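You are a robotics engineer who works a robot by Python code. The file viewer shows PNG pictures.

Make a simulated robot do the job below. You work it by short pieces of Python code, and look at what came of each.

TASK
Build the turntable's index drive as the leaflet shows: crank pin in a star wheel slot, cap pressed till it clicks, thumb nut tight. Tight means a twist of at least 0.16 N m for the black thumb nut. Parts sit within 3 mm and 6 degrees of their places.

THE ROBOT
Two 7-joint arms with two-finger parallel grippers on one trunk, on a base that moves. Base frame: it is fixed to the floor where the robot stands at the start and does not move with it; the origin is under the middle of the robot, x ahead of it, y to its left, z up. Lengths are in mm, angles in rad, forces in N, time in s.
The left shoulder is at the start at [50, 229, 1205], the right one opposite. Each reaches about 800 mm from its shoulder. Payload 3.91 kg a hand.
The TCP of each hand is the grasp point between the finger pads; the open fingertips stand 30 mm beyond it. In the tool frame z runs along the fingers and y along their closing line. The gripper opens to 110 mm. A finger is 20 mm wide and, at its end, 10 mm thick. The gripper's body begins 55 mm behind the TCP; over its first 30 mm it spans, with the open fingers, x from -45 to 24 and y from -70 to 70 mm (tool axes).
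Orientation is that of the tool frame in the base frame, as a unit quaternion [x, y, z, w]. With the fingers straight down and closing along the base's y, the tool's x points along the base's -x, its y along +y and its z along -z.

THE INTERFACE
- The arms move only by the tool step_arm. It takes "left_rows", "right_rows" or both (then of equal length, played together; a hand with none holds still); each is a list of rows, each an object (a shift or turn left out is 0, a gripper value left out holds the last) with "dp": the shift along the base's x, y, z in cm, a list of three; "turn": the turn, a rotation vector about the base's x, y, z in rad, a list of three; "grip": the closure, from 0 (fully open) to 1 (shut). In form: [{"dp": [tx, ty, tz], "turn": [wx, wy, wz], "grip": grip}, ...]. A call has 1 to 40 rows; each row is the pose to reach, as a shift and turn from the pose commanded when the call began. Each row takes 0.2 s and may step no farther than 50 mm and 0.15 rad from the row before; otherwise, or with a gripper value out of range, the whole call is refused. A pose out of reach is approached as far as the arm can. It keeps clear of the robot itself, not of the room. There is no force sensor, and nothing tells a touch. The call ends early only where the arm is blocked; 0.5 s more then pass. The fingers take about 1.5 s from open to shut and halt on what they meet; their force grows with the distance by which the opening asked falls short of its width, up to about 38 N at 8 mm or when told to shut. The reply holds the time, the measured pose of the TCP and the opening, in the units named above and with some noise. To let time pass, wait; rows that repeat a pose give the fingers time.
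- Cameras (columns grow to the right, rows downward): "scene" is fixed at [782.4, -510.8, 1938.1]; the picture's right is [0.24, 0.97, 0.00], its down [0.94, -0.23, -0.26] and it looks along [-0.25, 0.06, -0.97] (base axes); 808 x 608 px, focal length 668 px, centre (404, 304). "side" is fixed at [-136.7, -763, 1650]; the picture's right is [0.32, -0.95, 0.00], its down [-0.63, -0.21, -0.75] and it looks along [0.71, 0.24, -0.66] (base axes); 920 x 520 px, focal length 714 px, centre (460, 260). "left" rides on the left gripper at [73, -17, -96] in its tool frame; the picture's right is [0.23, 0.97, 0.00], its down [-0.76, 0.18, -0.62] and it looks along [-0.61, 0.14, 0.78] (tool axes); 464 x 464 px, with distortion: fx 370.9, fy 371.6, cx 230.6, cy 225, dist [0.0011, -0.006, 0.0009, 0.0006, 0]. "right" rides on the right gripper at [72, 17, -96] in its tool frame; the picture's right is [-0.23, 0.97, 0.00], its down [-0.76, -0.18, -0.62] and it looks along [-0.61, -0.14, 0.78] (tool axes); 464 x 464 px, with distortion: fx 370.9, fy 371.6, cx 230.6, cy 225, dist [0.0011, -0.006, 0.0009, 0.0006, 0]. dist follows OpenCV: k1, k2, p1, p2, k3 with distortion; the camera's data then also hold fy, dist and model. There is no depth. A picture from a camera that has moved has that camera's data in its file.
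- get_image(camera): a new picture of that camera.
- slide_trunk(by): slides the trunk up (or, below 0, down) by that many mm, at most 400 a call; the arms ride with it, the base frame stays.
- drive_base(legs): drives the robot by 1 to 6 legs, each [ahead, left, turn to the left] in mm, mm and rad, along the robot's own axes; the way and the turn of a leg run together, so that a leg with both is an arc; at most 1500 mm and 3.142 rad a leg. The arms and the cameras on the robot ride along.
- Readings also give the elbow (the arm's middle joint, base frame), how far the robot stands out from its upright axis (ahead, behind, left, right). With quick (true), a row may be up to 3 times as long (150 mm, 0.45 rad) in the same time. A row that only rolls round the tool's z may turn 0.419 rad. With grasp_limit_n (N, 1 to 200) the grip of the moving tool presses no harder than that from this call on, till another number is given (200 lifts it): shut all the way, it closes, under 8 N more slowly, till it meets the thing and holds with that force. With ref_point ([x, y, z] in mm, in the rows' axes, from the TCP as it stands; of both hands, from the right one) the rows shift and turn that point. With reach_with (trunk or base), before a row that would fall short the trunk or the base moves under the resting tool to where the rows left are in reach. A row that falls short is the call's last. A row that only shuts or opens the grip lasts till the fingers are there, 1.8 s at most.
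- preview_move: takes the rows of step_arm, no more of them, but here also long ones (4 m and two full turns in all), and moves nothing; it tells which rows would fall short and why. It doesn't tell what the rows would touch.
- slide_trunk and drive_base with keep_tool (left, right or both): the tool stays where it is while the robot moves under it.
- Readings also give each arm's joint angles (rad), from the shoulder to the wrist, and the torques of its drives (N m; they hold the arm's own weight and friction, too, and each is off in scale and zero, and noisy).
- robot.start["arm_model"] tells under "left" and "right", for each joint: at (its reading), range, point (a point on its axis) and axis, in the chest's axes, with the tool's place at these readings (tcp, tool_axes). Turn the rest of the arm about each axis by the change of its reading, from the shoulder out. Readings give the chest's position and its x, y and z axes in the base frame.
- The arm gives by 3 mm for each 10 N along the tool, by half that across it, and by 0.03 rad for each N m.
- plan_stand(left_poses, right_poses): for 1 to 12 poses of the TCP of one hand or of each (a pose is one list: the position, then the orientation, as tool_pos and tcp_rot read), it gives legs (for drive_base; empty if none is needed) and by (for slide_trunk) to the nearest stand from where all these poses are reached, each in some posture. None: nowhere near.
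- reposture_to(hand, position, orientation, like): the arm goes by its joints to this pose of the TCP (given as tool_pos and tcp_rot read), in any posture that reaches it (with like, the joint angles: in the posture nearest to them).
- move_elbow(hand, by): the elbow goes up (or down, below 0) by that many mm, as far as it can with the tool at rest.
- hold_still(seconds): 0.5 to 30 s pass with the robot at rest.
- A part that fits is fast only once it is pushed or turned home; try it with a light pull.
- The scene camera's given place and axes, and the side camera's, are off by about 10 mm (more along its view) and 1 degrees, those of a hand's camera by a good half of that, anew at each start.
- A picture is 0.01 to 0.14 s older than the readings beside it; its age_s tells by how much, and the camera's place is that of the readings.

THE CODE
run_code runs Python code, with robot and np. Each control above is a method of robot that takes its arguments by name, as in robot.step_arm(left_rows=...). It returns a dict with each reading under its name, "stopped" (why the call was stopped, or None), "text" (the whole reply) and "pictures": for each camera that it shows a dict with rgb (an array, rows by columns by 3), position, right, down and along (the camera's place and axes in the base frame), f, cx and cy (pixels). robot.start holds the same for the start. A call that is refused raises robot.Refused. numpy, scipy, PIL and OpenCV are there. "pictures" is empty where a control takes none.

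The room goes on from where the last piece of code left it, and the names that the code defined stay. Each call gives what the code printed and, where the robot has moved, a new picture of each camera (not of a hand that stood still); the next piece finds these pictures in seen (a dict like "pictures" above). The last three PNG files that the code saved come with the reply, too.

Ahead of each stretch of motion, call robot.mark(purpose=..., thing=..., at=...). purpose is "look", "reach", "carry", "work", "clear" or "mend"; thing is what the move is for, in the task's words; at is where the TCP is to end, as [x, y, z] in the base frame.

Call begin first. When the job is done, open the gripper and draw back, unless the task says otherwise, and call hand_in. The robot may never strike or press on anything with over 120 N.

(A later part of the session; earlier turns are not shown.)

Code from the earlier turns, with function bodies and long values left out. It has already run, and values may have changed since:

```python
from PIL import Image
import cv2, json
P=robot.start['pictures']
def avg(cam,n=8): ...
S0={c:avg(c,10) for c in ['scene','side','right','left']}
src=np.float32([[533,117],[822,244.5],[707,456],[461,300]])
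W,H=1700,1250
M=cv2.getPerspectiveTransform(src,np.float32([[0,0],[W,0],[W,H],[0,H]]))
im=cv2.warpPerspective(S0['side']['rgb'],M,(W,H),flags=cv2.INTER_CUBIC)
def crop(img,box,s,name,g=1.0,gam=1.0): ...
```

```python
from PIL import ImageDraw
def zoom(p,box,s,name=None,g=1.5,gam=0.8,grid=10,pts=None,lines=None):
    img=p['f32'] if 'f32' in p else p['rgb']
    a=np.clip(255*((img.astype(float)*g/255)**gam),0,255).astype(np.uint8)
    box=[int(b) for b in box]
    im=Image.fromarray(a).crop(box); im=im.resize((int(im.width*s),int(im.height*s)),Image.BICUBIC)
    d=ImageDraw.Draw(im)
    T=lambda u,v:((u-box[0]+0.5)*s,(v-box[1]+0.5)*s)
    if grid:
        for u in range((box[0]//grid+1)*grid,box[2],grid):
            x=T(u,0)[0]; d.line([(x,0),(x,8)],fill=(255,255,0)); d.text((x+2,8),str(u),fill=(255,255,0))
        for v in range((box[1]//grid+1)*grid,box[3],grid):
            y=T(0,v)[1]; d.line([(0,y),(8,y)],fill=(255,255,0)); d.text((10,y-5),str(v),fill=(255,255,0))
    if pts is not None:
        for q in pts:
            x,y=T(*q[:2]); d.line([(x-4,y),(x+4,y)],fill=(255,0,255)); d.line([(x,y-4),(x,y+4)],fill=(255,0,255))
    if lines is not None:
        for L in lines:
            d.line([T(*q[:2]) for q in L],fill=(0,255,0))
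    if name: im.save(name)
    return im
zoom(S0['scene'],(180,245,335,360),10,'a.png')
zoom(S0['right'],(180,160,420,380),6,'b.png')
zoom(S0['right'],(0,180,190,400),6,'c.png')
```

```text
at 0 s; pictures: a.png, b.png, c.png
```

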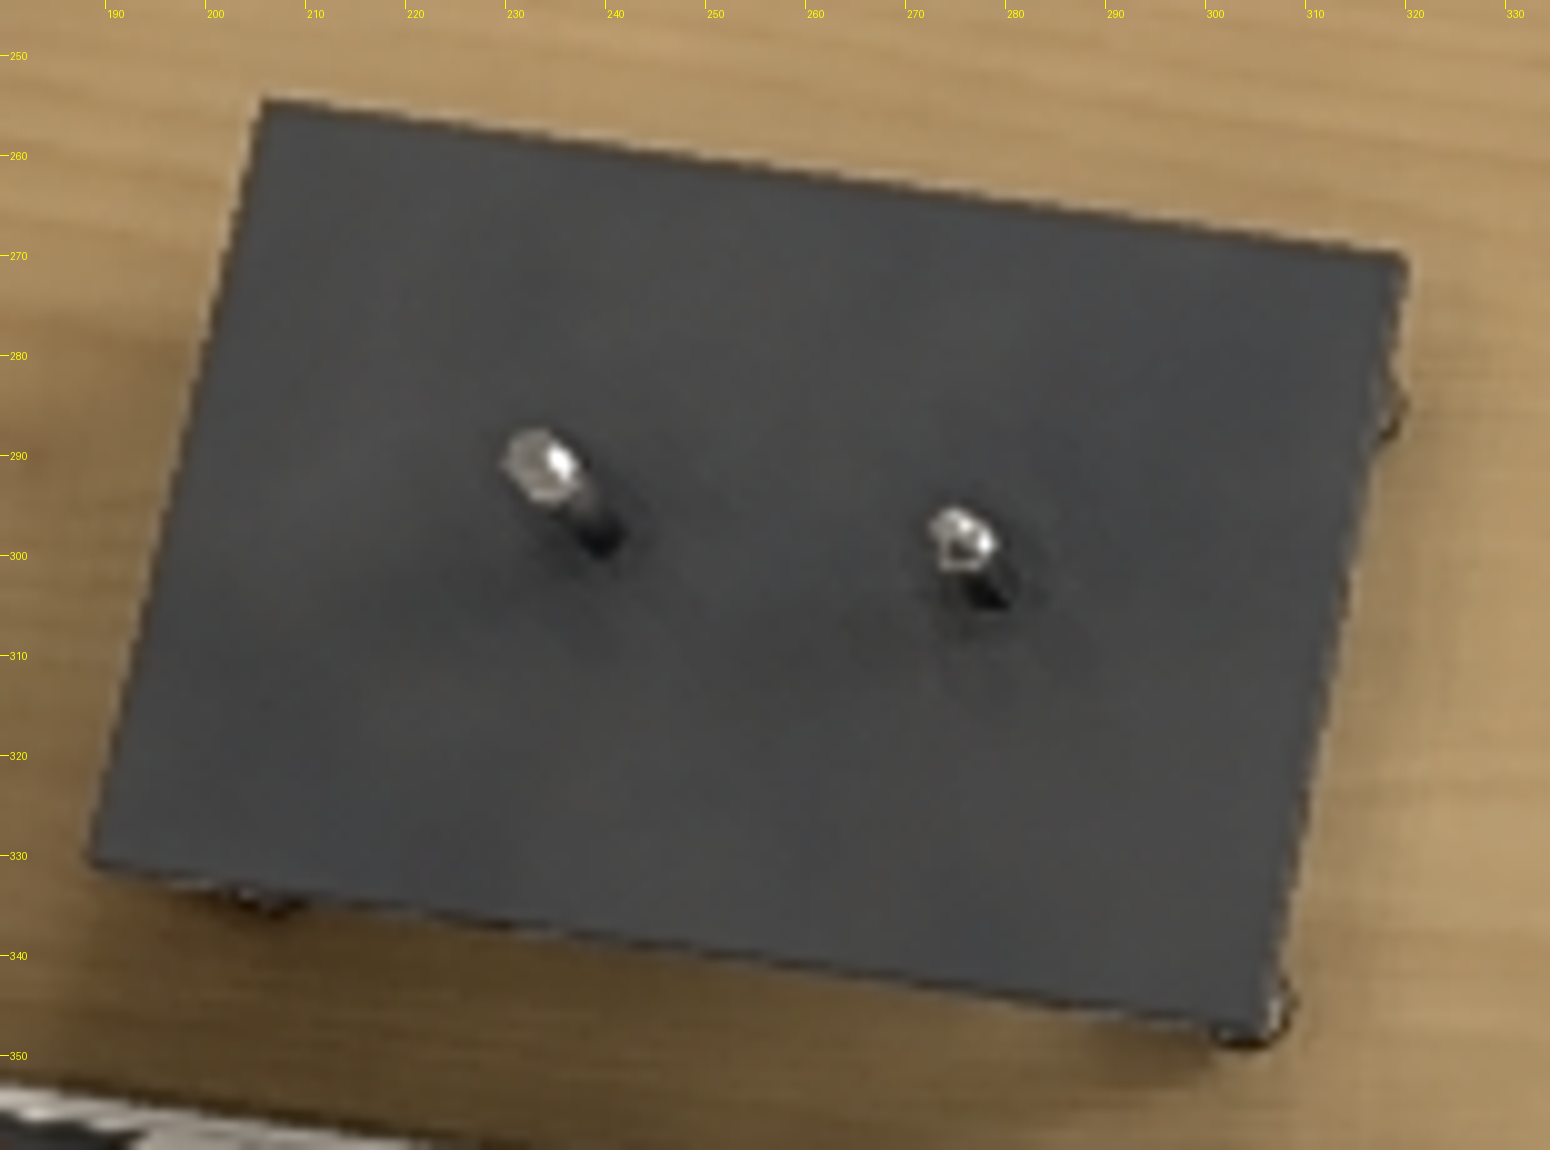

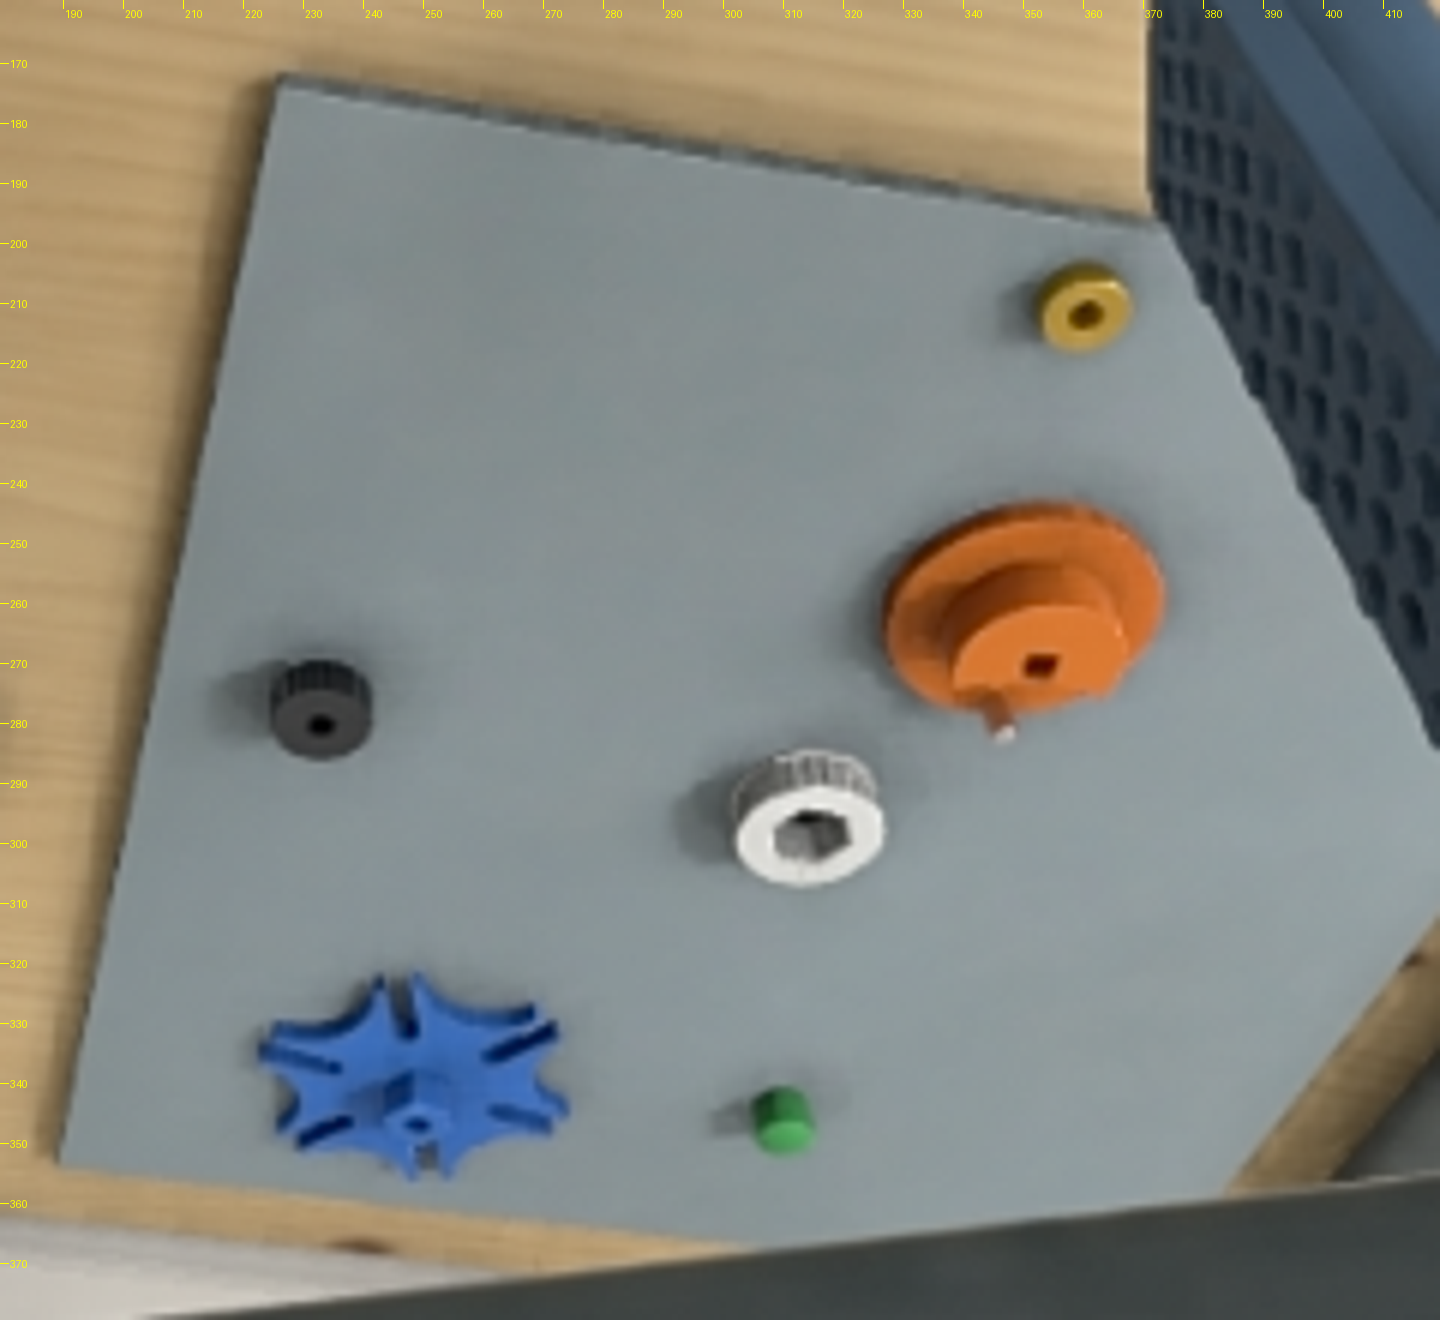

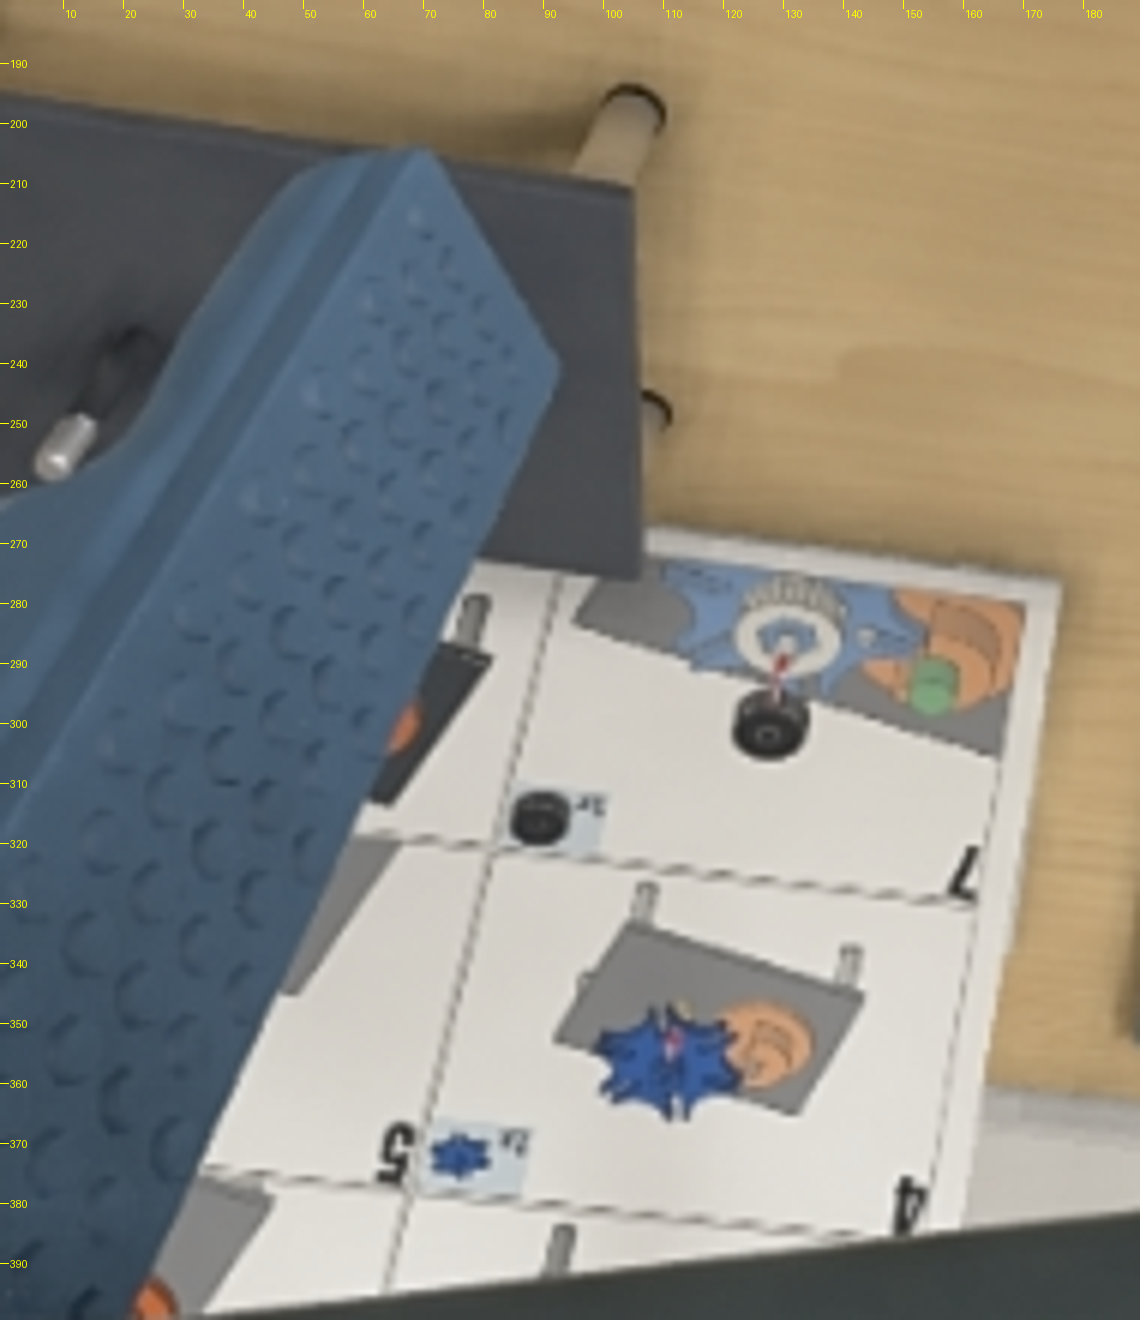

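```python
from scipy.spatial.transform import Rotation as R
from scipy.optimize import least_squares
np.set_printoptions(precision=2,suppress=True,linewidth=160)
def camR(p):
    A=np.array([p['right'],p['down'],p['along']]).T
    U,_,Vt=np.linalg.svd(A); return U@Vt
class Cam:
    def __init__(s,p,corr=None):
        s.p=p; s.R0=camR(p); s.t0=np.array(p['position'],float)
        s.fx=p['f']; s.fy=p.get('fy',p['f']); s.cx=p['cx']; s.cy=p['cy']; s.d=np.array(p.get('dist',np.zeros(5)))
        s.set(np.zeros(6) if corr is None else corr)
    def set(s,c):
        s.R=s.R0@R.from_rotvec(c[3:6]).as_matrix(); s.t=s.t0+s.R0@c[:3]; return s
    def proj(s,X):
        X=np.asarray(X,float); q=(X-s.t)@s.R
        x=q[...,0]/q[...,2]; y=q[...,1]/q[...,2]; r2=x*x+y*y; k1,k2,p1,p2,k3=s.d
        f=1+k1*r2+k2*r2*r2
        xd=x*f+2*p1*x*y+p2*(r2+2*x*x); yd=y*f+p1*(r2+2*y*y)+2*p2*x*y
        return np.stack([s.fx*xd+s.cx,s.fy*yd+s.cy],-1)
    def ray(s,uv):
        uv=np.asarray(uv,float)
        K=np.array([[s.fx,0,s.cx],[0,s.fy,s.cy],[0,0,1]])
        n=cv2.undistortPoints(uv.reshape(-1,1,2),K,s.d).reshape(-1,2)
        d=np.c_[n,np.ones(len(n))]@s.R.T
        return d.reshape(uv.shape[:-1]+(3,))
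    def onz(s,uv,z):
        d=s.ray(uv); k=(z-s.t[2])/d[...,2]; return s.t+d*k[...,None]
obs0={
'spacer':dict(scene=(546.9,279.5),side=(249.0,283.3),right=(360.5,211.8)),
'crank':dict(scene=(558.9,340.3),side=(290.0,236.8),right=(353.0,270.3)),
'pin':dict(scene=(558.9,360.1),side=(304.5,228.8),right=(346.8,282)),
'nut':dict(scene=(436.5,367.9),side=(400.5,271.0),right=(233.0,280.2)),
'pulley':dict(scene=(531.5,394.3),side=(345.8,224.5),right=(314.7,298.8)),
'star':dict(scene=(464.9,490.5),side=(446.2,200.7),right=(249.0,346.8)),
'cap':dict(scene=(549.5,498.7),side=(393.2,177.2),right=(310.3,348.8)),
'A':dict(scene=(205.7,254.5),side=(558.8,460.6)),
'B':dict(scene=(320.3,270.3),side=(442.6,377.1),right=(105,212.3)),
'C':dict(scene=(306.3,347.3),side=(505.2,324.2),right=(106.3,276.2)),
'D':dict(scene=(188.3,330.5),side=(618.1,396.6)),
'sq':dict(scene=(274.7,297),side=(506.8,351.6),right=(8.3,257)),
'post':dict(scene=(232.8,290.2),side=(547.5,372.6)),
'm1':dict(scene=(423.5,254.0),side=(327,364),right=(226,173.5)),
'm2':dict(scene=(383.5,536),right=(189.2,353.2)),
'm3':dict(scene=(659,577),side=(366,131)),
'm4':dict(scene=(673,287),side=(167,240),left=(209,226)),
'L1':dict(scene=(343,476),side=(533,117)),
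'L2':dict(scene=(3,425),side=(822,244.5)),
'L3':dict(scene=(122,346),side=(707,456)),
'L4':dict(scene=(375,381),side=(461,300),right=(175.5,277.5)),
}
C0={c:Cam(S0[c]) for c in S0}
names=list(obs0); cn=['scene','side','right','left']
def tri(cams,uvs):
    A=0;b=0
    for c,uv in zip(cams,uvs):
        d=c.ray(uv); d/=np.linalg.norm(d); M=np.eye(3)-np.outer(d,d); A=A+M; b=b+M@c.t
    return np.linalg.solve(A,b)
X0=np.array([tri([C0[c] for c in obs0[n]],list(obs0[n].values())) for n in names])
def res(x):
    r=[]
    for i,c in enumerate(cn):
        cc=x[6*i:6*i+6]; C0[c].set(cc); k=1 if i<2 else 0.55
        r+=list(cc[:3]/(np.array([6,6,12])*k))+list(cc[3:]/(0.011*k))
    X=x[24:].reshape(-1,3)
    for n,Xi in zip(names,X):
        for c,uv in obs0[n].items():
            r+=list((C0[c].proj(Xi)-uv)/(1.0 if n[0] in 'mL' else 0.4))
    D=dict(zip(names,X))
    for g in (['A','B','C','D'],['m1','m2','m3','m4']):
        z=np.array([D[n][2] for n in g]); r+=list((z-z.mean())/0.3)
    return np.array(r)
s=least_squares(res,np.r_[np.zeros(24),X0.ravel()],loss='soft_l1')
res(s.x);print(s.cost, s.x[:24].reshape(4,6)*[1,1,1,57.3,57.3,57.3])
W0=dict(zip(names,s.x[24:].reshape(-1,3)))
for n in names: print(n,W0[n],[ (c,C0[c].proj(W0[n])-uv) for c,uv in obs0[n].items()])
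```

```text
142.35490869243014 [[-0.73 -1.89  0.89 -0.34  0.28  1.22]
 [ 5.06 -0.8   3.59 -0.17  0.1  -0.08]
 [ 0.79 -4.61 -0.63  0.4   0.11 -0.26]
 [-0.6   3.17 -0.22 -0.29 -0.06 -0.01]]
spacer [ 533.5  -198.94  874.83] [('scene', array([-0.03, -0.03])), ('side', array([ 0.09, -0.01])), ('right', array([ 0.08, -0.03]))]
crank [ 638.7  -216.79  891.23] [('scene', array([ 0.13, -0.08])), ('side', array([ 0.12, -0.07])), ('right', array([-0.07, -0.09]))]
pin [ 668.83 -226.65  887.6 ] [('scene', array([-0.24,  0.11])), ('side', array([-0.12, -0.12])), ('right', array([ 0.1 , -0.09]))]
nut [ 628.86 -416.59  881.32] [('scene', array([ 0.24, -0.13])), ('side', array([0.24, 0.05])), ('right', array([-0.03,  0.02]))]
pulley [ 708.65 -283.45  880.69] [('scene', array([ 0.05, -0.  ])), ('side', array([-0.02,  0.02])), ('right', array([-0.07,  0.02]))]
star [ 821.39 -426.43  885.04] [('scene', array([ 0.39, -0.13])), ('side', array([0.35, 0.07])), ('right', array([-0.1 ,  0.04]))]
cap [ 867.   -305.37  877.78] [('scene', array([0.02, 0.  ])), ('side', array([-0.01,  0.14])), ('right', array([0.  , 0.13]))]
A [ 355.18 -730.35  906.03] [('scene', array([0.56, 0.04])), ('side', array([0.22, 0.15]))]
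B [ 430.34 -557.09  905.94] [('scene', array([0.13, 0.19])), ('side', array([-0.16, -0.12])), ('right', array([-0.42, -0.1 ]))]
C [ 548.17 -608.42  905.98] [('scene', array([-0.35,  0.48])), ('side', array([-0.97, -0.28])), ('right', array([-0.21, -0.59]))]
D [ 472.11 -781.89  905.9 ] [('scene', array([-0.1 , -0.15])), ('side', array([-0.01, -0.18]))]
sq [ 466.   -633.47  944.66] [('scene', array([-0.19, -0.39])), ('side', array([0.13, 0.45])), ('right', array([49.3 ,  1.16]))]
post [ 442.14 -691.92  953.56] [('scene', array([-0.02,  0.01])), ('side', array([-0.02,  0.  ]))]
m1 [ 432.86 -382.56  861.21] [('scene', array([0.41, 0.13])), ('side', array([0.54, 0.99])), ('right', array([0.37, 0.05]))]
m2 [ 853.73 -564.34  861.16] [('scene', array([-0.13, -0.21])), ('right', array([0.17, 0.6 ]))]
m3 [1019.76 -179.21  861.2 ] [('scene', array([-0.16,  0.54])), ('side', array([-0.68,  1.1 ]))]
m4 [597.52   3.39 861.13] [('scene', array([-1.13, -0.13])), ('side', array([-0.83, -1.38])), ('left', array([-0.07,  0.3 ]))]
L1 [ 758.56 -581.46 1117.56] [('scene', array([-0.46,  0.22])), ('side', array([-0.7,  0. ]))]
L2 [ 591.96 -965.68 1115.7 ] [('scene', array([-0.02,  0.  ])), ('side', array([-0.01,  0.  ]))]
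L3 [ 454.66 -905.33  855.87] [('scene', array([-0.09,  0.03])), ('side', array([-0.07,  0.01]))]
L4 [ 620.01 -519.58  859.38] [('scene', array([-1.51,  0.21])), ('side', array([-0.36, -0.79])), ('right', array([ 0.37, -0.85]))]
at 0 s; pictures: none, as the robot has not moved
```

```python
obs0['post']['right']=obs0['sq'].pop('right')
s=least_squares(res,s.x,loss='soft_l1'); res(s.x); W0=dict(zip(names,s.x[24:].reshape(-1,3)))
print(s.cost, s.x[:24].reshape(4,6)*[1,1,1,57.3,57.3,57.3])
for n in names: print(n,W0[n])
corr0=s.x[:24].reshape(4,6).copy()
Rd=R.from_quat([0,1,0,0])
def Rtool(psi): return R.from_euler('z',psi,degrees=True)*Rd
def pose(p,psi): return [float(a) for a in p]+[float(a) for a in Rtool(psi).as_quat()]
# table edge
for uv in [(120,181),(400,222),(700,255)]: print('edge',C0['scene'].onz(uv,858))
for uv in [(463,222),(547,203)]: print('toe',C0['scene'].onz(uv,20))
poses=[pose([639,-217,905],-18),pose([466,-633,1000],-113),pose([466,-633,945],-113),pose([533,-199,896],-60),pose([442,-692,1000],-113),
pose([821,-426,905],-23),pose([821,-426,970],-23),pose([867,-305,897],-23),pose([867,-305,960],-23),pose([709,-283,897],-23),pose([629,-417,897],-23),pose([442,-692,970],-23)]
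r=robot.plan_stand(right_poses=poses); print(r['text'])
ps=[robot.get_image(camera='right')['pictures']['right'] for i in range(4)]
for p in ps: print(p['position'],p['along'],p['rgb'].mean())
print(robot.get_image(camera='right')['text'])
```

```text
15.99933756238012 [[-0.22 -1.03  1.51 -0.28  0.26  1.23]
 [ 4.04 -0.87  3.88 -0.18  0.14 -0.09]
 [ 0.5  -4.85 -1.4   0.41  0.13 -0.23]
 [-0.61  3.1  -0.22 -0.28 -0.06 -0.01]]
spacer [ 533.38 -198.75  874.68]
crank [ 638.57 -216.67  891.17]
pin [ 668.68 -226.55  887.57]
nut [ 628.62 -416.49  881.34]
pulley [ 708.44 -283.38  880.7 ]
star [ 821.04 -426.39  885.15]
cap [ 866.66 -305.37  877.91]
A [ 355.03 -729.91  906.15]
B [ 429.99 -556.85  906.06]
C [ 547.85 -608.4   906.11]
D [ 471.93 -781.46  906.02]
sq [ 466.55 -632.81  944.72]
post [ 441.88 -691.54  953.49]
m1 [ 432.56 -382.41  861.14]
m2 [ 853.31 -564.21  861.09]
m3 [1019.3  -179.36  861.14]
m4 [597.43   3.34 861.07]
L1 [ 758.49 -581.12 1117.46]
L2 [ 591.9  -965.16 1115.67]
L3 [ 454.42 -904.87  856.06]
L4 [ 619.67 -519.49  859.48]
edge [ 161.26 -860.67  858.  ]
edge [ 364.52 -406.02  858.  ]
edge [556.44  71.38 858.  ]
toe [  91.7  -138.24   20.  ]
toe [ 99.59 130.07  20.  ]
legs: [[225.0, -150.0, 0.0], [0.0, 0.0, 0.524]]
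by: 0.0
[ 174.4 -317.4 1328.8] [ 0.61 -0.14 -0.78] 82.79087395957194
[ 174.4 -317.4 1328.8] [ 0.61 -0.14 -0.78] 76.0282680588585
[ 174.4 -317.4 1328.8] [ 0.61 -0.14 -0.78] 75.83847509165676
[ 174.4 -317.4 1328.8] [ 0.61 -0.14 -0.78] 77.81354507282997
taken
at 0 s; pictures: scene, side
```

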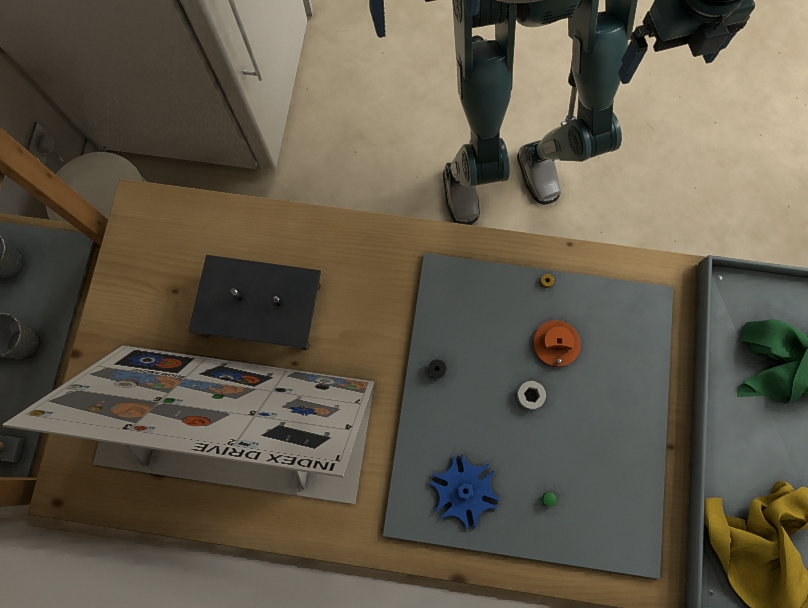

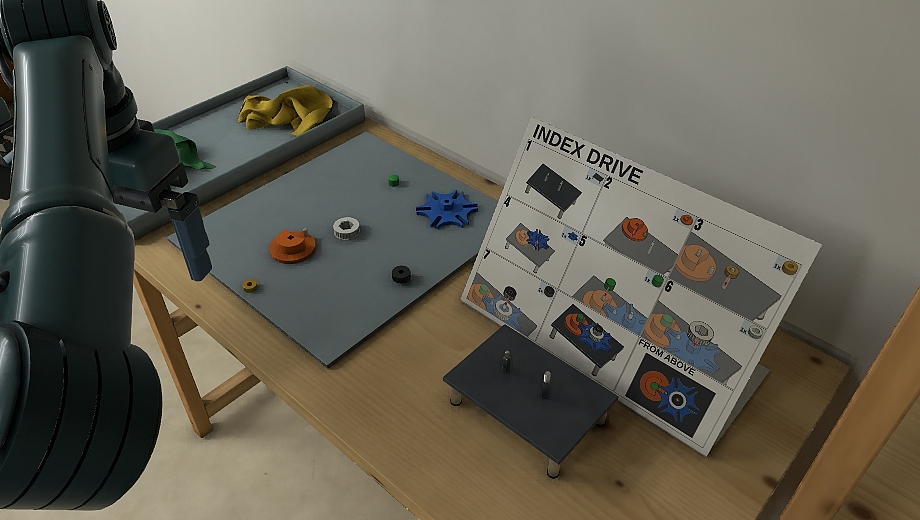

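```python
LOG=[]
def rd(r):
    return {k:r[k] for k in r if k not in('pictures','text')}
robot.mark(purpose='reach',thing='crank',at=[581,-346,1233])
r=robot.drive_base(legs=[[150,-225,0.524]]); print(r['text']); LOG.append(rd(r))
```

```text
time: 2.7
left_tool_pos: [515.9, -24.2, 1158.1]
left_tcp_rot: [-0.26, 0.966, 0.0, 0.0]
left_opening: 110.0
left_joint angles: [1.918, 0.213, -1.473, 1.766, -1.203, 1.667, -1.553]
left_joint torques: [11.82, 1.8, 6.58, -2.24, -0.03, -0.04, -0.01]
left_elbow: [355.7, 227.9, 1308.0]
right_tool_pos: [583.4, -345.6, 1233.4]
right_tcp_rot: [-0.26, 0.966, 0.001, 0.0]
right_opening: 109.8
right_joint angles: [0.407, 2.044, 0.222, 2.199, -0.813, 1.785, -2.475]
right_joint torques: [4.66, 6.45, 4.67, -4.07, 0.01, -0.03, 0.05]
right_elbow: [462.0, -613.2, 1344.5]
trunk travel left (down, up): [-425.0, 78.0]
robot x, y, heading: [200.1, -177.0, 0.527]
stands out: [408.0, 295.0, 325.0, 577.0]
chest position: [200.3, -179.6, 1204.8]
chest axes: [[0.8655, 0.5008, 0.0004], [-0.5008, 0.8655, -0.0002], [-0.0004, -0.0001, 1.0]]
at 3 s; pictures: scene, right, left, side
```

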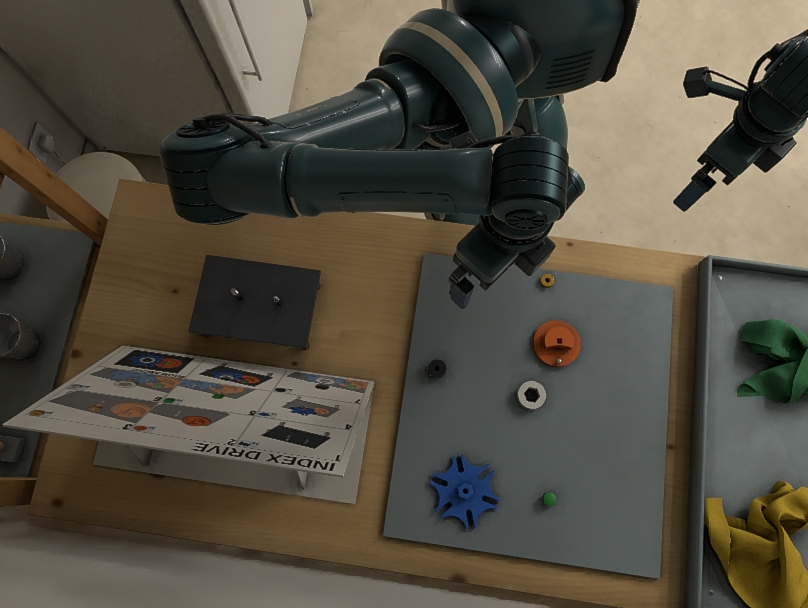

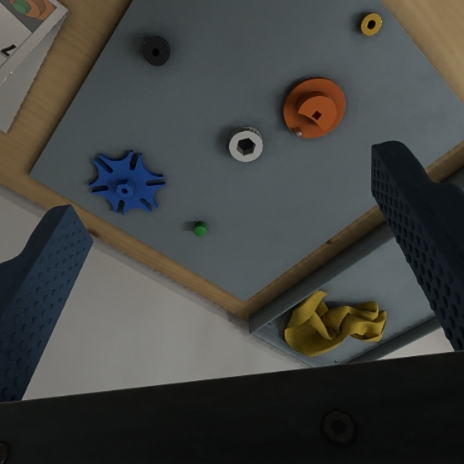

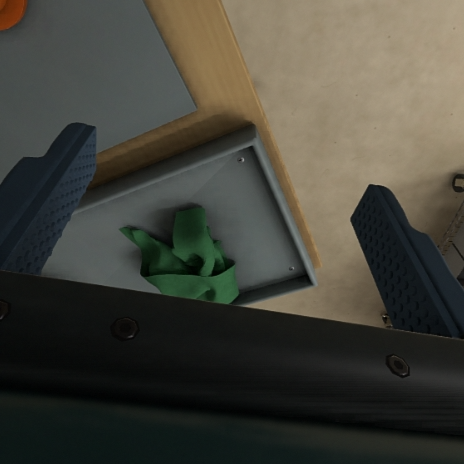

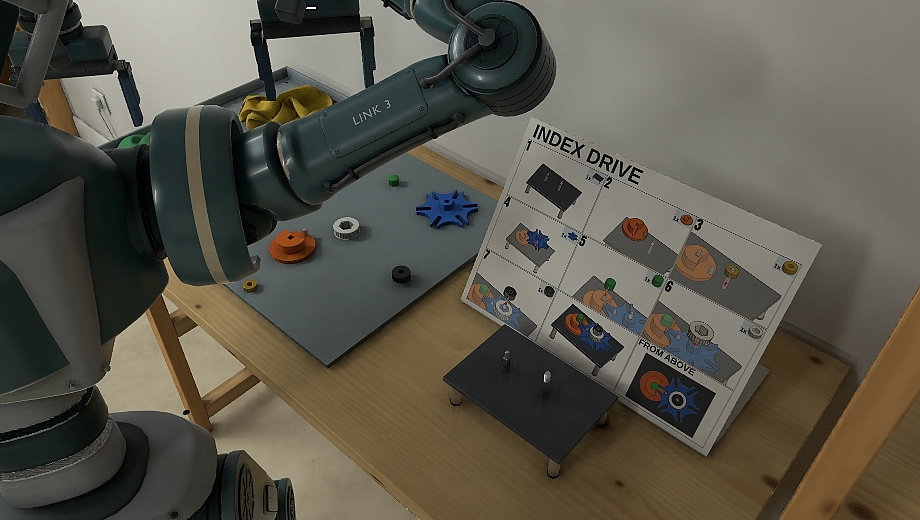

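```python
S1={c:avg(c,8) for c in ['right']}
for k in ['position','right','down','along']: print(k,np.round(S1['right'][k],4).tolist(),np.round(seen['right'][k],4).tolist())
print(r['right_tool_pos'],r['right_tcp_rot'])
SHOTS={'h0':dict(p=S0['right'],r=rd(robot.start)),'h1':dict(p=S1['right'],r=rd(r))}
CMD=dict(p=np.array([583.4,-345.6,1233.2]),psi=30.1,open=110.)
def mkrows(wps,v=38.,w=0.13,ease=True,minrows=1,wroll=0.35):
    # wps: list of (pos,psi,open) ; smooth timing along the polyline
    P=[np.r_[CMD['p'],CMD['psi'],CMD['open']]]
    for p,psi,o in wps:
        P.append(np.r_[p,P[-1][3] if psi is None else psi,P[-1][4] if o is None else o])
    P=np.array(P,float); d=np.diff(P,axis=0)
    dist=np.linalg.norm(d[:,:3],axis=1)
    ww=wroll if dist.sum()<1e-6 else w
    c=np.maximum(np.maximum(dist/v,np.abs(np.radians(d[:,3]))/ww),1e-6)
    cum=np.r_[0,np.cumsum(c)]; T=cum[-1]
    if ease and T>2:
        n=int(np.ceil(T+1.6)); sp=np.ones(n); sp[0]=.5; sp[-1]=.25; sp[-2]=.65
    else:
        n=max(int(np.ceil(T-1e-9)),minrows); sp=np.ones(n)
    tt=np.cumsum(sp)/sp.sum()*T
    Q=np.array([np.interp(tt,cum,P[:,k]) for k in range(5)]).T
    rows=[dict(dp=[float(a) for a in (q[:3]-P[0,:3])/10],turn=[0,0,float(np.radians(q[3]-P[0,3]))],grip=float(np.clip(1-q[4]/110,0,1))) for q in Q]
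    return rows,P[-1]
def psi_of(q):
    M=R.from_quat(q).as_matrix(); return np.degrees(np.arctan2(-M[1,0],-M[0,0]))
def report(r):
    M=R.from_quat(r['right_tcp_rot']).as_matrix()
    print('t',r['time'],'stop',r['stopped'],'tcp',r['right_tool_pos'],'psi %.2f'%psi_of(r['right_tcp_rot']),'tilt',np.round(M[:2,2],4).tolist(),'open',r['right_opening'],'| cmd',CMD['p'],CMD['psi'])
    print('   q',r['right_joint angles'],'tau',r['right_joint torques'],'chest',r['chest position'])
def go(wps,v=38.,w=0.13,ease=True,minrows=1,hold=0,**kw):
    global last
    rows,e=mkrows(wps,v,w,ease,minrows); rows=rows+[rows[-1]]*hold
    r=robot.step_arm(right_rows=rows,**kw)
    CMD.update(p=e[:3].copy(),psi=float(e[3]),open=float(e[4])); last=r; LOG.append(dict(rd(r),cmd=e.copy())); report(r)
    if r['stopped']: print(r['text'])
    return r
def prev(wps):
    rows,e=mkrows(wps); r=robot.preview_move(right_rows=rows); print(len(rows),r['text'])
def shot(name,n=6):
    SHOTS[name]=dict(p=avg('right',n),r=rd(last),cmd=dict(CMD)); return SHOTS[name]['p']
prev([([639,-217,990],-18,72),([639,-217,903],-18,72),([639,-217,1010],-18,72),([466,-633,1010],-113,72),([466,-633,945],-113,72)])
```

```text
position [510.8, -368.1, 1328.6] [510.8, -368.1, 1328.6]
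right [-0.2921, 0.9564, -0.0007] [-0.2921, 0.9564, -0.0007]
down [0.7489, 0.2292, 0.6218] [0.7489, 0.2292, 0.6218]
along [0.5949, 0.1811, -0.7831] [0.5949, 0.1811, -0.7831]
[583.4, -345.6, 1233.4] [-0.26, 0.966, 0.001, 0.0]
29 right hand would fall short: row 18, 19, 20, 21, 22, 23, 24, 25, 26, 27, 28, 29 (row 18: joint 4 at its end (1 is at the shoulder); short by 28.0 mm and 0.105 rad; another posture of the arm reaches the last pose; with reach_with the robot looks for a place from which the rows are in reach)
at 3 s; pictures: scene, side
```

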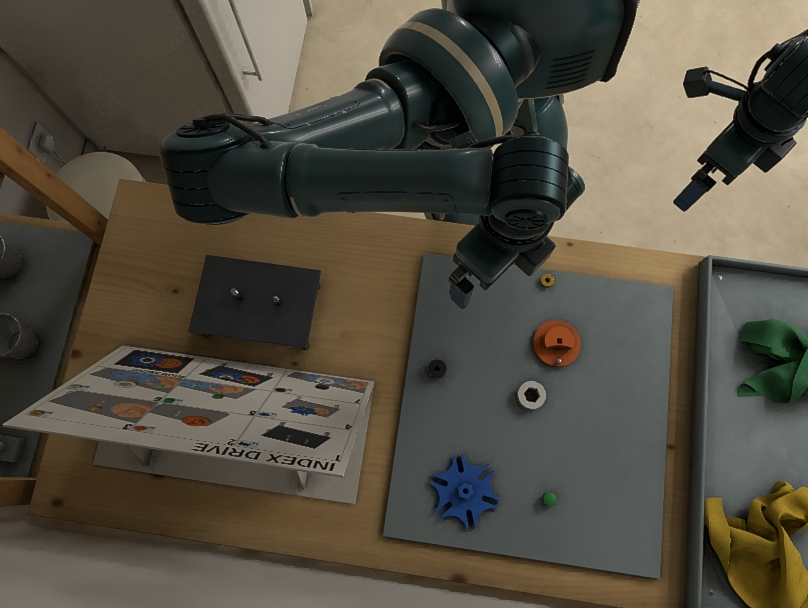

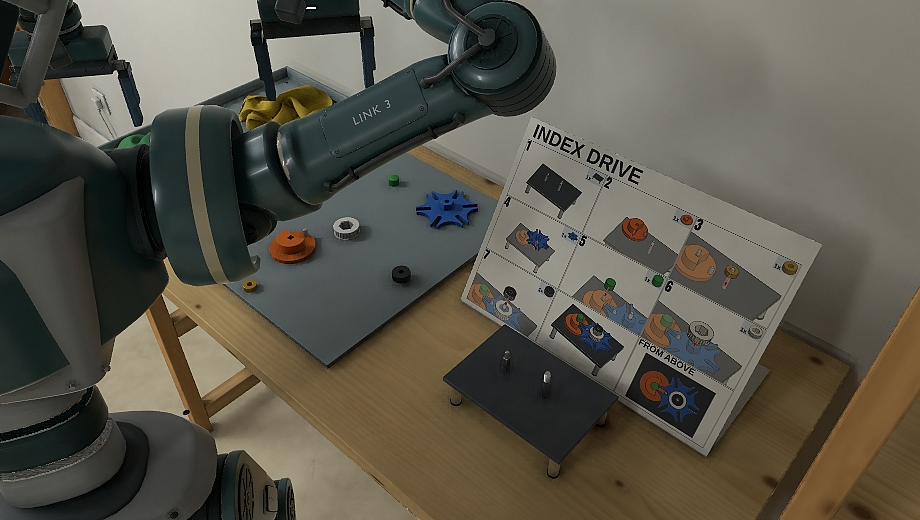

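```python
AM=robot.start['arm_model']['right']
def fk(q,chest=None,axes=None):
    Rm=np.eye(3); t=np.zeros(3); pts=[]; ax=[]
    for i in range(7):
        p=np.array(AM['point'][i]); a=np.array(AM['axis'][i]); a=a/np.linalg.norm(a)
        pts.append(Rm@p+t); ax.append(Rm@a)
        Ri=R.from_rotvec(a*(q[i]-AM['at'][i])).as_matrix()
        t=t+Rm@(p-Ri@p); Rm=Rm@Ri
    tcp=Rm@np.array(AM['tcp'])+t; T=Rm@np.array(AM['tool_axes']).T
    pts=np.array(pts); ax=np.array(ax)
    if chest is not None:
        A=np.array(axes).T; c=np.array(chest); return A@tcp+c,A@T,pts@A.T+c,ax@A.T
    return tcp,T,pts,ax
for j4 in [0.035,0.3,1,2.2,2.4,2.513]:
    q=np.array(AM['at']); q[3]=j4; _,_,pts,_=fk(q); print(j4,np.linalg.norm(pts[5]-pts[1]))
print(fk(r['right_joint angles'] if 'right_joint angles' in r else LOG[0]['right_joint angles'],LOG[0]['chest position'],LOG[0]['chest axes'])[2])
def prevL(wps):
    rows=[];p0=CMD['p']
    for p,psi in wps: rows.append(dict(dp=[float(a) for a in (np.array(p)-p0)/10],turn=[0,0,float(np.radians(psi-CMD['psi']))]))
    print(robot.preview_move(right_rows=rows)['text'])
prevL([([639,-217,990],-18),([639,-217,903],-18),([639,-217,990],-18),([665,-380,1000],-45),([600,-540,1010],-80),([466,-633,1010],-113),([466,-633,945],-113)])
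prevL([([533,-199,970],-30),([533,-199,896],-30),([533,-199,970],-30)])
prevL([([821,-426,970],-23),([821,-426,900],-23),([867,-305,970],-23),([867,-305,897],-23)])
```

```text
0.035 610.6588286021214
0.3 609.179401976756
1 554.5618396506554
2.2 312.47811385080945
2.4 258.49105436025576
2.513 226.81962041466434
[[ 326.01 -297.02 1204.85]
 [ 358.26 -352.76 1204.87]
 [ 385.16 -432.83 1243.81]
 [ 461.13 -609.7  1345.92]
 [ 508.29 -530.66 1379.8 ]
 [ 582.19 -345.47 1423.05]
 [ 582.11 -345.49 1368.05]]
right hand would fall short: row 6, 7 (row 6: joint 2 at its end (1 is at the shoulder); short by 87.0 mm and 0.297 rad; another posture of the arm reaches the last pose; with reach_with the robot looks for a place from which the rows are in reach)
right hand would fall short: row 1 (row 1: joint 4 at its end (1 is at the shoulder); short by 133.0 mm and 0.454 rad; another posture of the arm reaches the last pose; with reach_with the robot looks for a place from which the rows are in reach)
every row is in reach
at 3 s; pictures: scene, side
```

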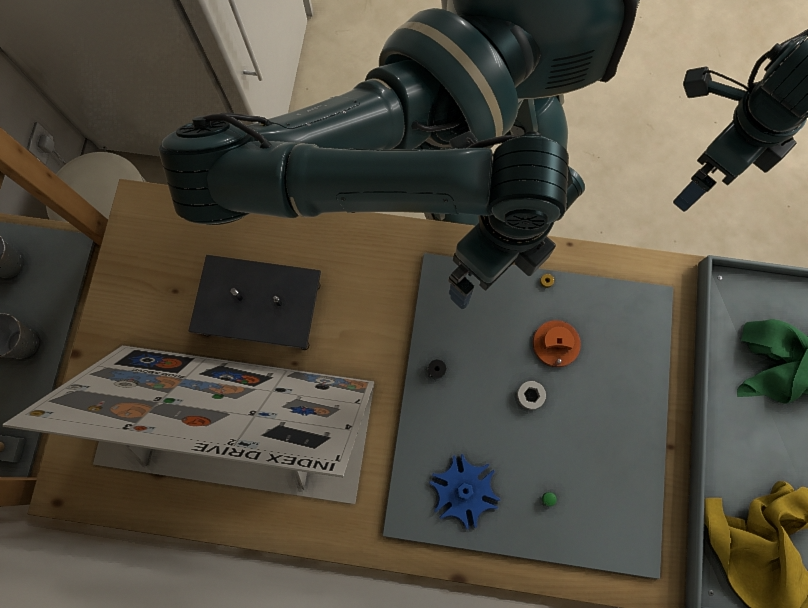

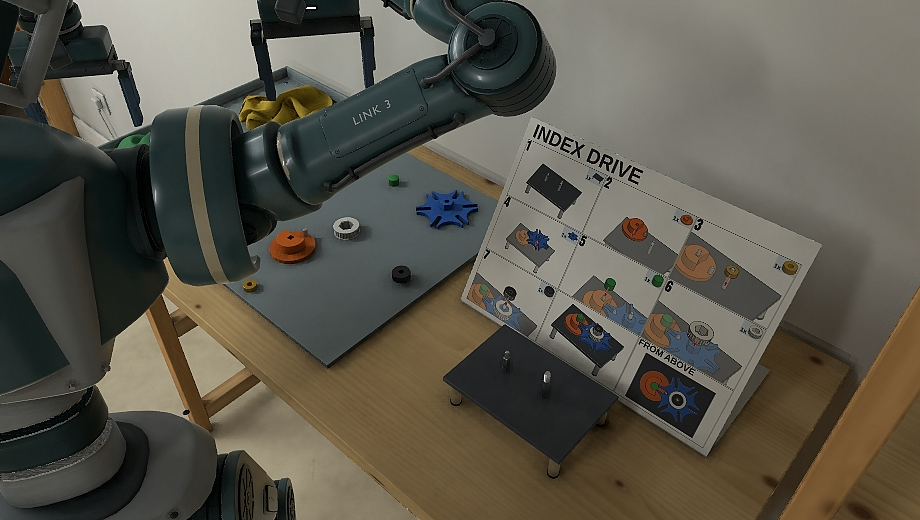

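```python
cur=np.array([200.3,-179.0]); curh=0.526
def rot2(a): return np.array([[np.cos(a),-np.sin(a)],[np.sin(a),np.cos(a)]])
def emul(base,h,wps,dz=0):
    rows=[]
    for p,psi in wps:
        p=np.array(p,float); loc=rot2(-h)@(p[:2]-base); w=rot2(curh)@loc+cur
        rows.append(dict(dp=[float(a) for a in (np.r_[w,p[2]-dz]-CMD['p'])/10],turn=[0,0,float(np.radians(psi-CMD['psi'])+curh-h)]))
    try: return robot.preview_move(right_rows=rows)['text'][:230]
    except robot.Refused as e: return 'REF '+str(e)
def toplate(psi,p=(466,-633)): return [([610,-430,1000],(psi-30)/2),([540,-560,1010],psi+10),([*p,1010],psi),([*p,940],psi),([*p,1010],psi),([590,-480,1000],-45)]
seqs={
'crank+spacer':[([639,-217,990],-18),([639,-217,903],-18),([639,-217,990],-18)]+toplate(-113)+[([533,-199,970],-30),([533,-199,896],-30),([533,-199,970],-30),([600,-300,990],-40)]+toplate(-113,(442,-692)),
'star':[([821,-426,970],-35),([821,-426,900],-35),([821,-426,970],-35)]+toplate(-100,(442,-692))+[([867,-305,970],-23),([867,-305,897],-23),([867,-305,970],-23)]+toplate(-100),
'nut':[([629,-417,970],-35),([629,-417,900],-35),([629,-417,970],-35),([540,-560,1010],-45),([442,-692,1010],-45),([442,-692,970],-45),([442,-692,970],-140)]}
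for hd in [0,-10,-20]:
  for us,vs in [(400,-190)]:
    h=np.radians(hd); sh=np.array([us*.918+vs*.396,-us*.396+vs*.918]); base=sh-rot2(h)@[50,-229]
    print('== head',hd,'base',base,'u',base@[.918,-.396])
    for k,w in seqs.items(): print('  ',k,emul(base,h,w))
```

```text
== head 0 base [ 241.96 -103.82] u 263.232
   crank+spacer right hand would fall short: row 1, 2, 3, 10, 11, 12 (row 1: joint 1, 2 at its end (1 is at the shoulder); short by 15.0 mm and 0.017 rad; another posture of the arm reaches the last pose; with reach_with the robot looks for a pla
   star right hand would fall short: row 1, 2, 3, 10, 11, 12, 13 (row 1: joint 1, 2 at its end (1 is at the shoulder); short by 19.0 mm and 0.017 rad; another posture of the arm reaches the last pose; with reach_with the robot looks for a
   nut every row is in reach
== head -10 base [282.49 -98.62] u 298.3734511502728
   crank+spacer right hand would fall short: row 1, 2, 3, 4, 10, 11, 12, 13 (row 1: the arm would meet the other arm; short by 110.0 mm and 0.035 rad; another posture of the arm reaches the last pose; with reach_with the robot looks for a place f
   star right hand would fall short: row 1, 2, 3, 4, 10, 11, 12, 13 (row 1: joint 1, 2 at its end (1 is at the shoulder); short by 58.0 mm and 0.052 rad; another posture of the arm reaches the last pose; with reach_with the robot looks fo
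   nut every row is in reach
== head -20 base [ 323.3  -100.53] u 336.597182814938
   crank+spacer right hand would fall short: row 1, 2, 3, 4, 10, 11, 12, 13, 14 (row 1: the arm would meet the other arm; short by 141.0 mm and 0.0 rad; another posture of the arm reaches the last pose; with reach_with the robot looks for a place
   star right hand would fall short: row 1, 2, 3, 4, 10, 11, 12, 13 (row 1: joint 1, 2 at its end (1 is at the shoulder); short by 106.0 mm and 0.052 rad; another posture of the arm reaches the last pose; with reach_with the robot looks f
   nut every row is in reach
at 3 s; pictures: scene, side
```

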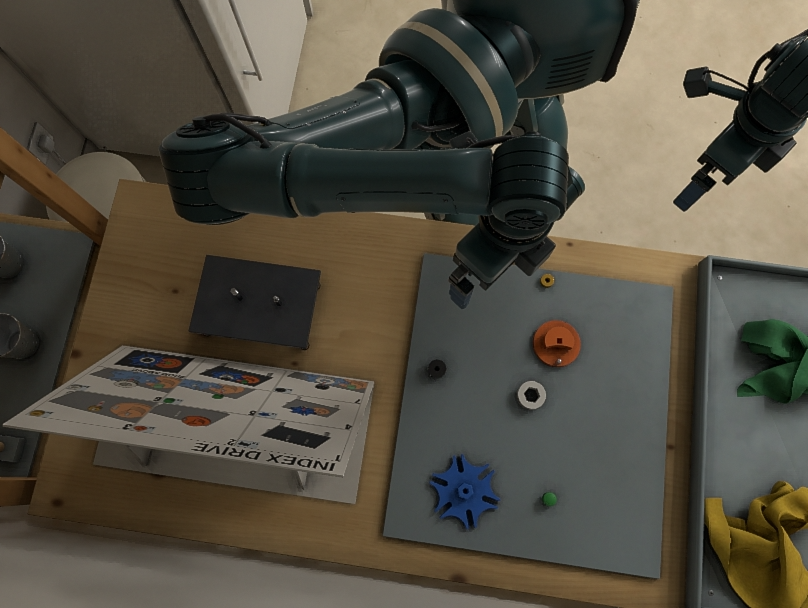

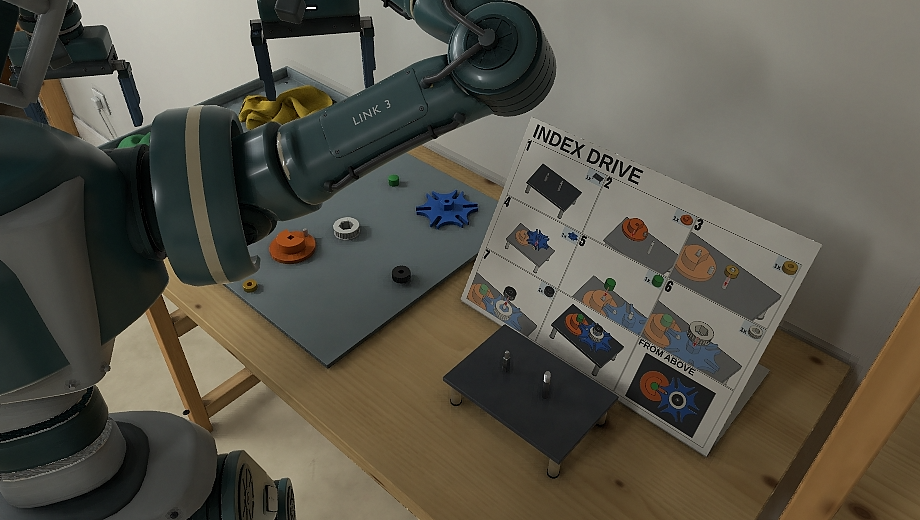

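```python
seqs={
'crank':[([639,-217,990],-18),([639,-217,903],-18),([639,-217,990],-18)]+toplate(-113),
'spacer':[([600,-300,1000],-30),([533,-199,970],-30),([533,-199,896],-30),([533,-199,970],-30),([600,-300,990],-40)]+toplate(-113,(442,-692)),
'star':[([821,-426,970],-35),([821,-426,900],-35),([821,-426,970],-35)]+toplate(-100,(442,-692)),
'cap':[([867,-305,970],-23),([867,-305,897],-23),([867,-305,970],-23)]+toplate(-100),
}
for hd,us,vs in [(10,410,-220),(15,410,-220),(20,410,-220),(15,410,-170),(20,390,-150),(25,390,-150)]:
    h=np.radians(hd); sh=np.array([us*.918+vs*.396,-us*.396+vs*.918]); base=sh-rot2(h)@[50,-229]
    print('== head',hd,us,vs,'base',base,'u',base@[.918,-.396])
    for k,w in seqs.items(): print('  ',k,emul(base,h,w)[:170].replace('right hand would fall short','').replace('(1 is at the shoulder)',''))
```

```text
== head 10 410 -220 base [ 200.25 -147.48] u 242.2359845748884
   crank : row 2, 3 (row 2: joint 1, 2 at its end ; short by 74.0 mm and 0.0 rad; another posture of the arm reaches the last pose
   spacer : row 2, 3, 4 (row 2: the arm would meet the other arm; short by 25.0 mm and 0.0 rad; another posture of the arm reaches the last pose; with re
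   star : row 2, 3 (row 2: joint 1, 2 at its end ; short by 59.0 mm and 0.0 rad; another posture of the arm reaches the last pose
   cap : row 1, 2, 3, 4 (row 1: joint 1, 2 at its end ; short by 79.0 mm and 0.087 rad; another posture of the arm reaches the l
== head 15 410 -220 base [ 181.69 -156.06] u 228.5965467356217
   crank : row 2 (row 2: joint 1, 2 at its end ; short by 31.0 mm and 0.0 rad; another posture of the arm reaches the last pose; w
   spacer : row 3, 4 (row 3: joint 1, 2 at its end ; short by 56.0 mm and 0.0 rad; another posture of the arm reaches the last pose
   star : row 2 (row 2: joint 1, 2 at its end ; short by 36.0 mm and 0.0 rad; another posture of the arm reaches the last pose; w
   cap : row 1, 2, 3, 4 (row 1: joint 1, 2 at its end ; short by 59.0 mm and 0.087 rad; another posture of the arm reaches the l
== head 20 410 -220 base [ 163.95 -166.23] u 216.33626335021702
   crank every row is in reach
   spacer : row 3 (row 3: joint 1, 2 at its end ; short by 24.0 mm and 0.0 rad; another posture of the arm reaches the last pose; w
   star : row 2 (row 2: joint 1, 2 at its end ; short by 21.0 mm and 0.0 rad; another posture of the arm reaches the last pose; w
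   cap : row 1, 2, 3 (row 1: joint 1, 2 at its end ; short by 42.0 mm and 0.07 rad; another posture of the arm reaches the last 
== head 15 410 -170 base [ 201.49 -110.16] u 228.59654673562167
   crank every row is in reach
   spacer : row 3 (row 3: joint 1, 2 at its end ; short by 4.0 mm and 0.0 rad; another posture of the arm reaches the last pose; wi
   star : row 2 (row 2: joint 1, 2 at its end ; short by 6.0 mm and 0.0 rad; another posture of the arm reaches the last pose; wi
   cap : row 1, 2, 3 (row 1: joint 1, 2 at its end ; short by 24.0 mm and 0.035 rad; another posture of the arm reaches the last
== head 20 390 -150 base [173.31 -94.05] u 196.34546335021702
   crank every row is in reach
   spacer every row is in reach
   star : row 2 (row 2: joint 1 at its end ; short by 13.0 mm and 0.0 rad; another posture of the arm reaches the last pose; with
   cap : row 1, 2, 3 (row 1: joint 1, 2 at its end ; short by 14.0 mm and 0.017 rad; another posture of the arm reaches the last
== head 25 390 -150 base [ 156.53 -105.73] u 185.55764257819877
   crank every row is in reach
   spacer every row is in reach
   star : row 2 (row 2: joint 1 at its end ; short by 4.0 mm and 0.0 rad; another posture of the arm reaches the last pose; with 
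   cap : row 1, 2, 3 (row 1: joint 1, 2 at its end ; short by 5.0 mm and 0.017 rad; another posture of the arm reaches the last
at 3 s; pictures: scene, side
```

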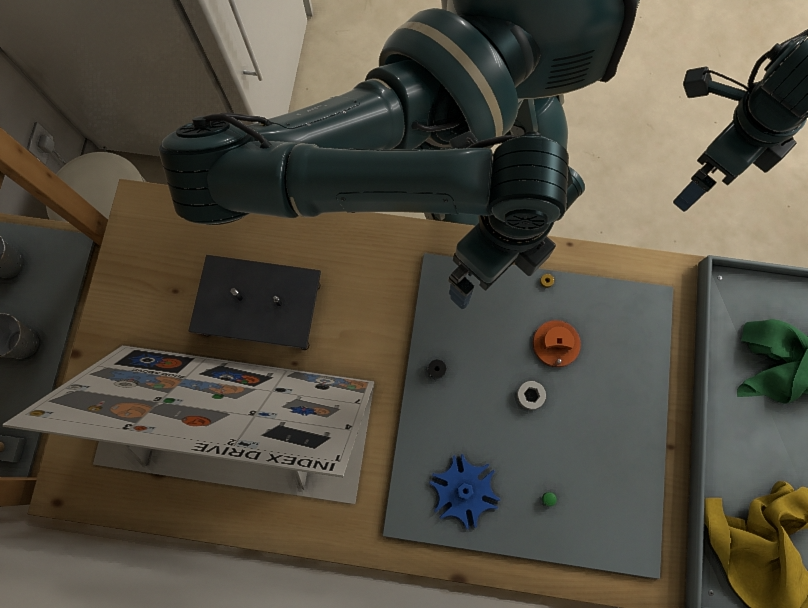

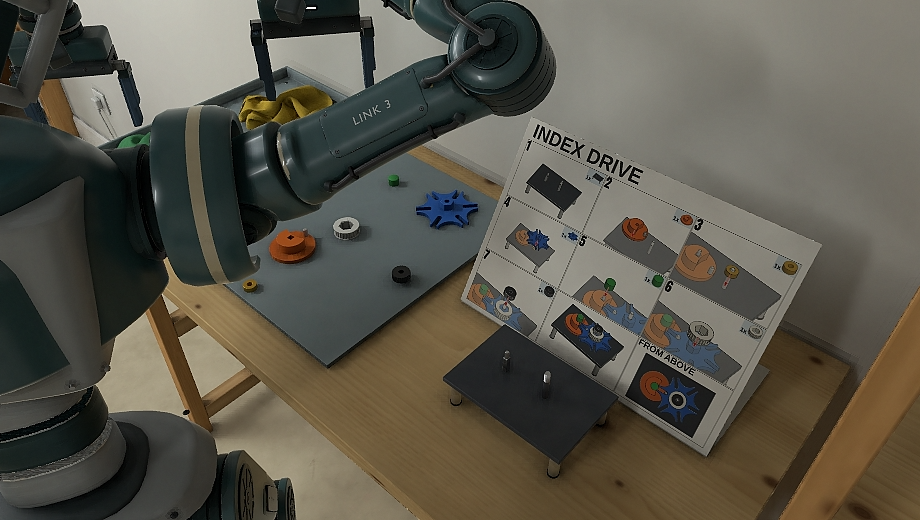

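```python
RNG=np.array(AM['range'])
def wrap(a): return (a+np.pi)%(2*np.pi)-np.pi
def fkq(q):
    return fk(q)
_,T0,P0,A0=fk(np.zeros(7)); print(P0,A0,T0,fk(np.zeros(7))[0])
```

```text
[[  50.   -164.6     0.  ]
 [  50.   -229.      0.  ]
 [  49.99 -229.02  -93.01]
 [  69.94 -228.97 -310.  ]
 [  49.9  -229.02 -406.01]
 [  49.96 -228.94 -610.05]
 [  49.99 -229.   -665.05]] [[ 0. -1.  0.]
 [-1.  0. -0.]
 [ 0.  0. -1.]
 [ 0. -1. -0.]
 [-0.  0. -1.]
 [ 0. -1. -0.]
 [-0.  0. -1.]] [[-1. -0. -0.]
 [-0.  1.  0.]
 [ 0.  0. -1.]] [  49.97 -229.03 -800.05]
at 3 s; pictures: none, as the robot has not moved
```

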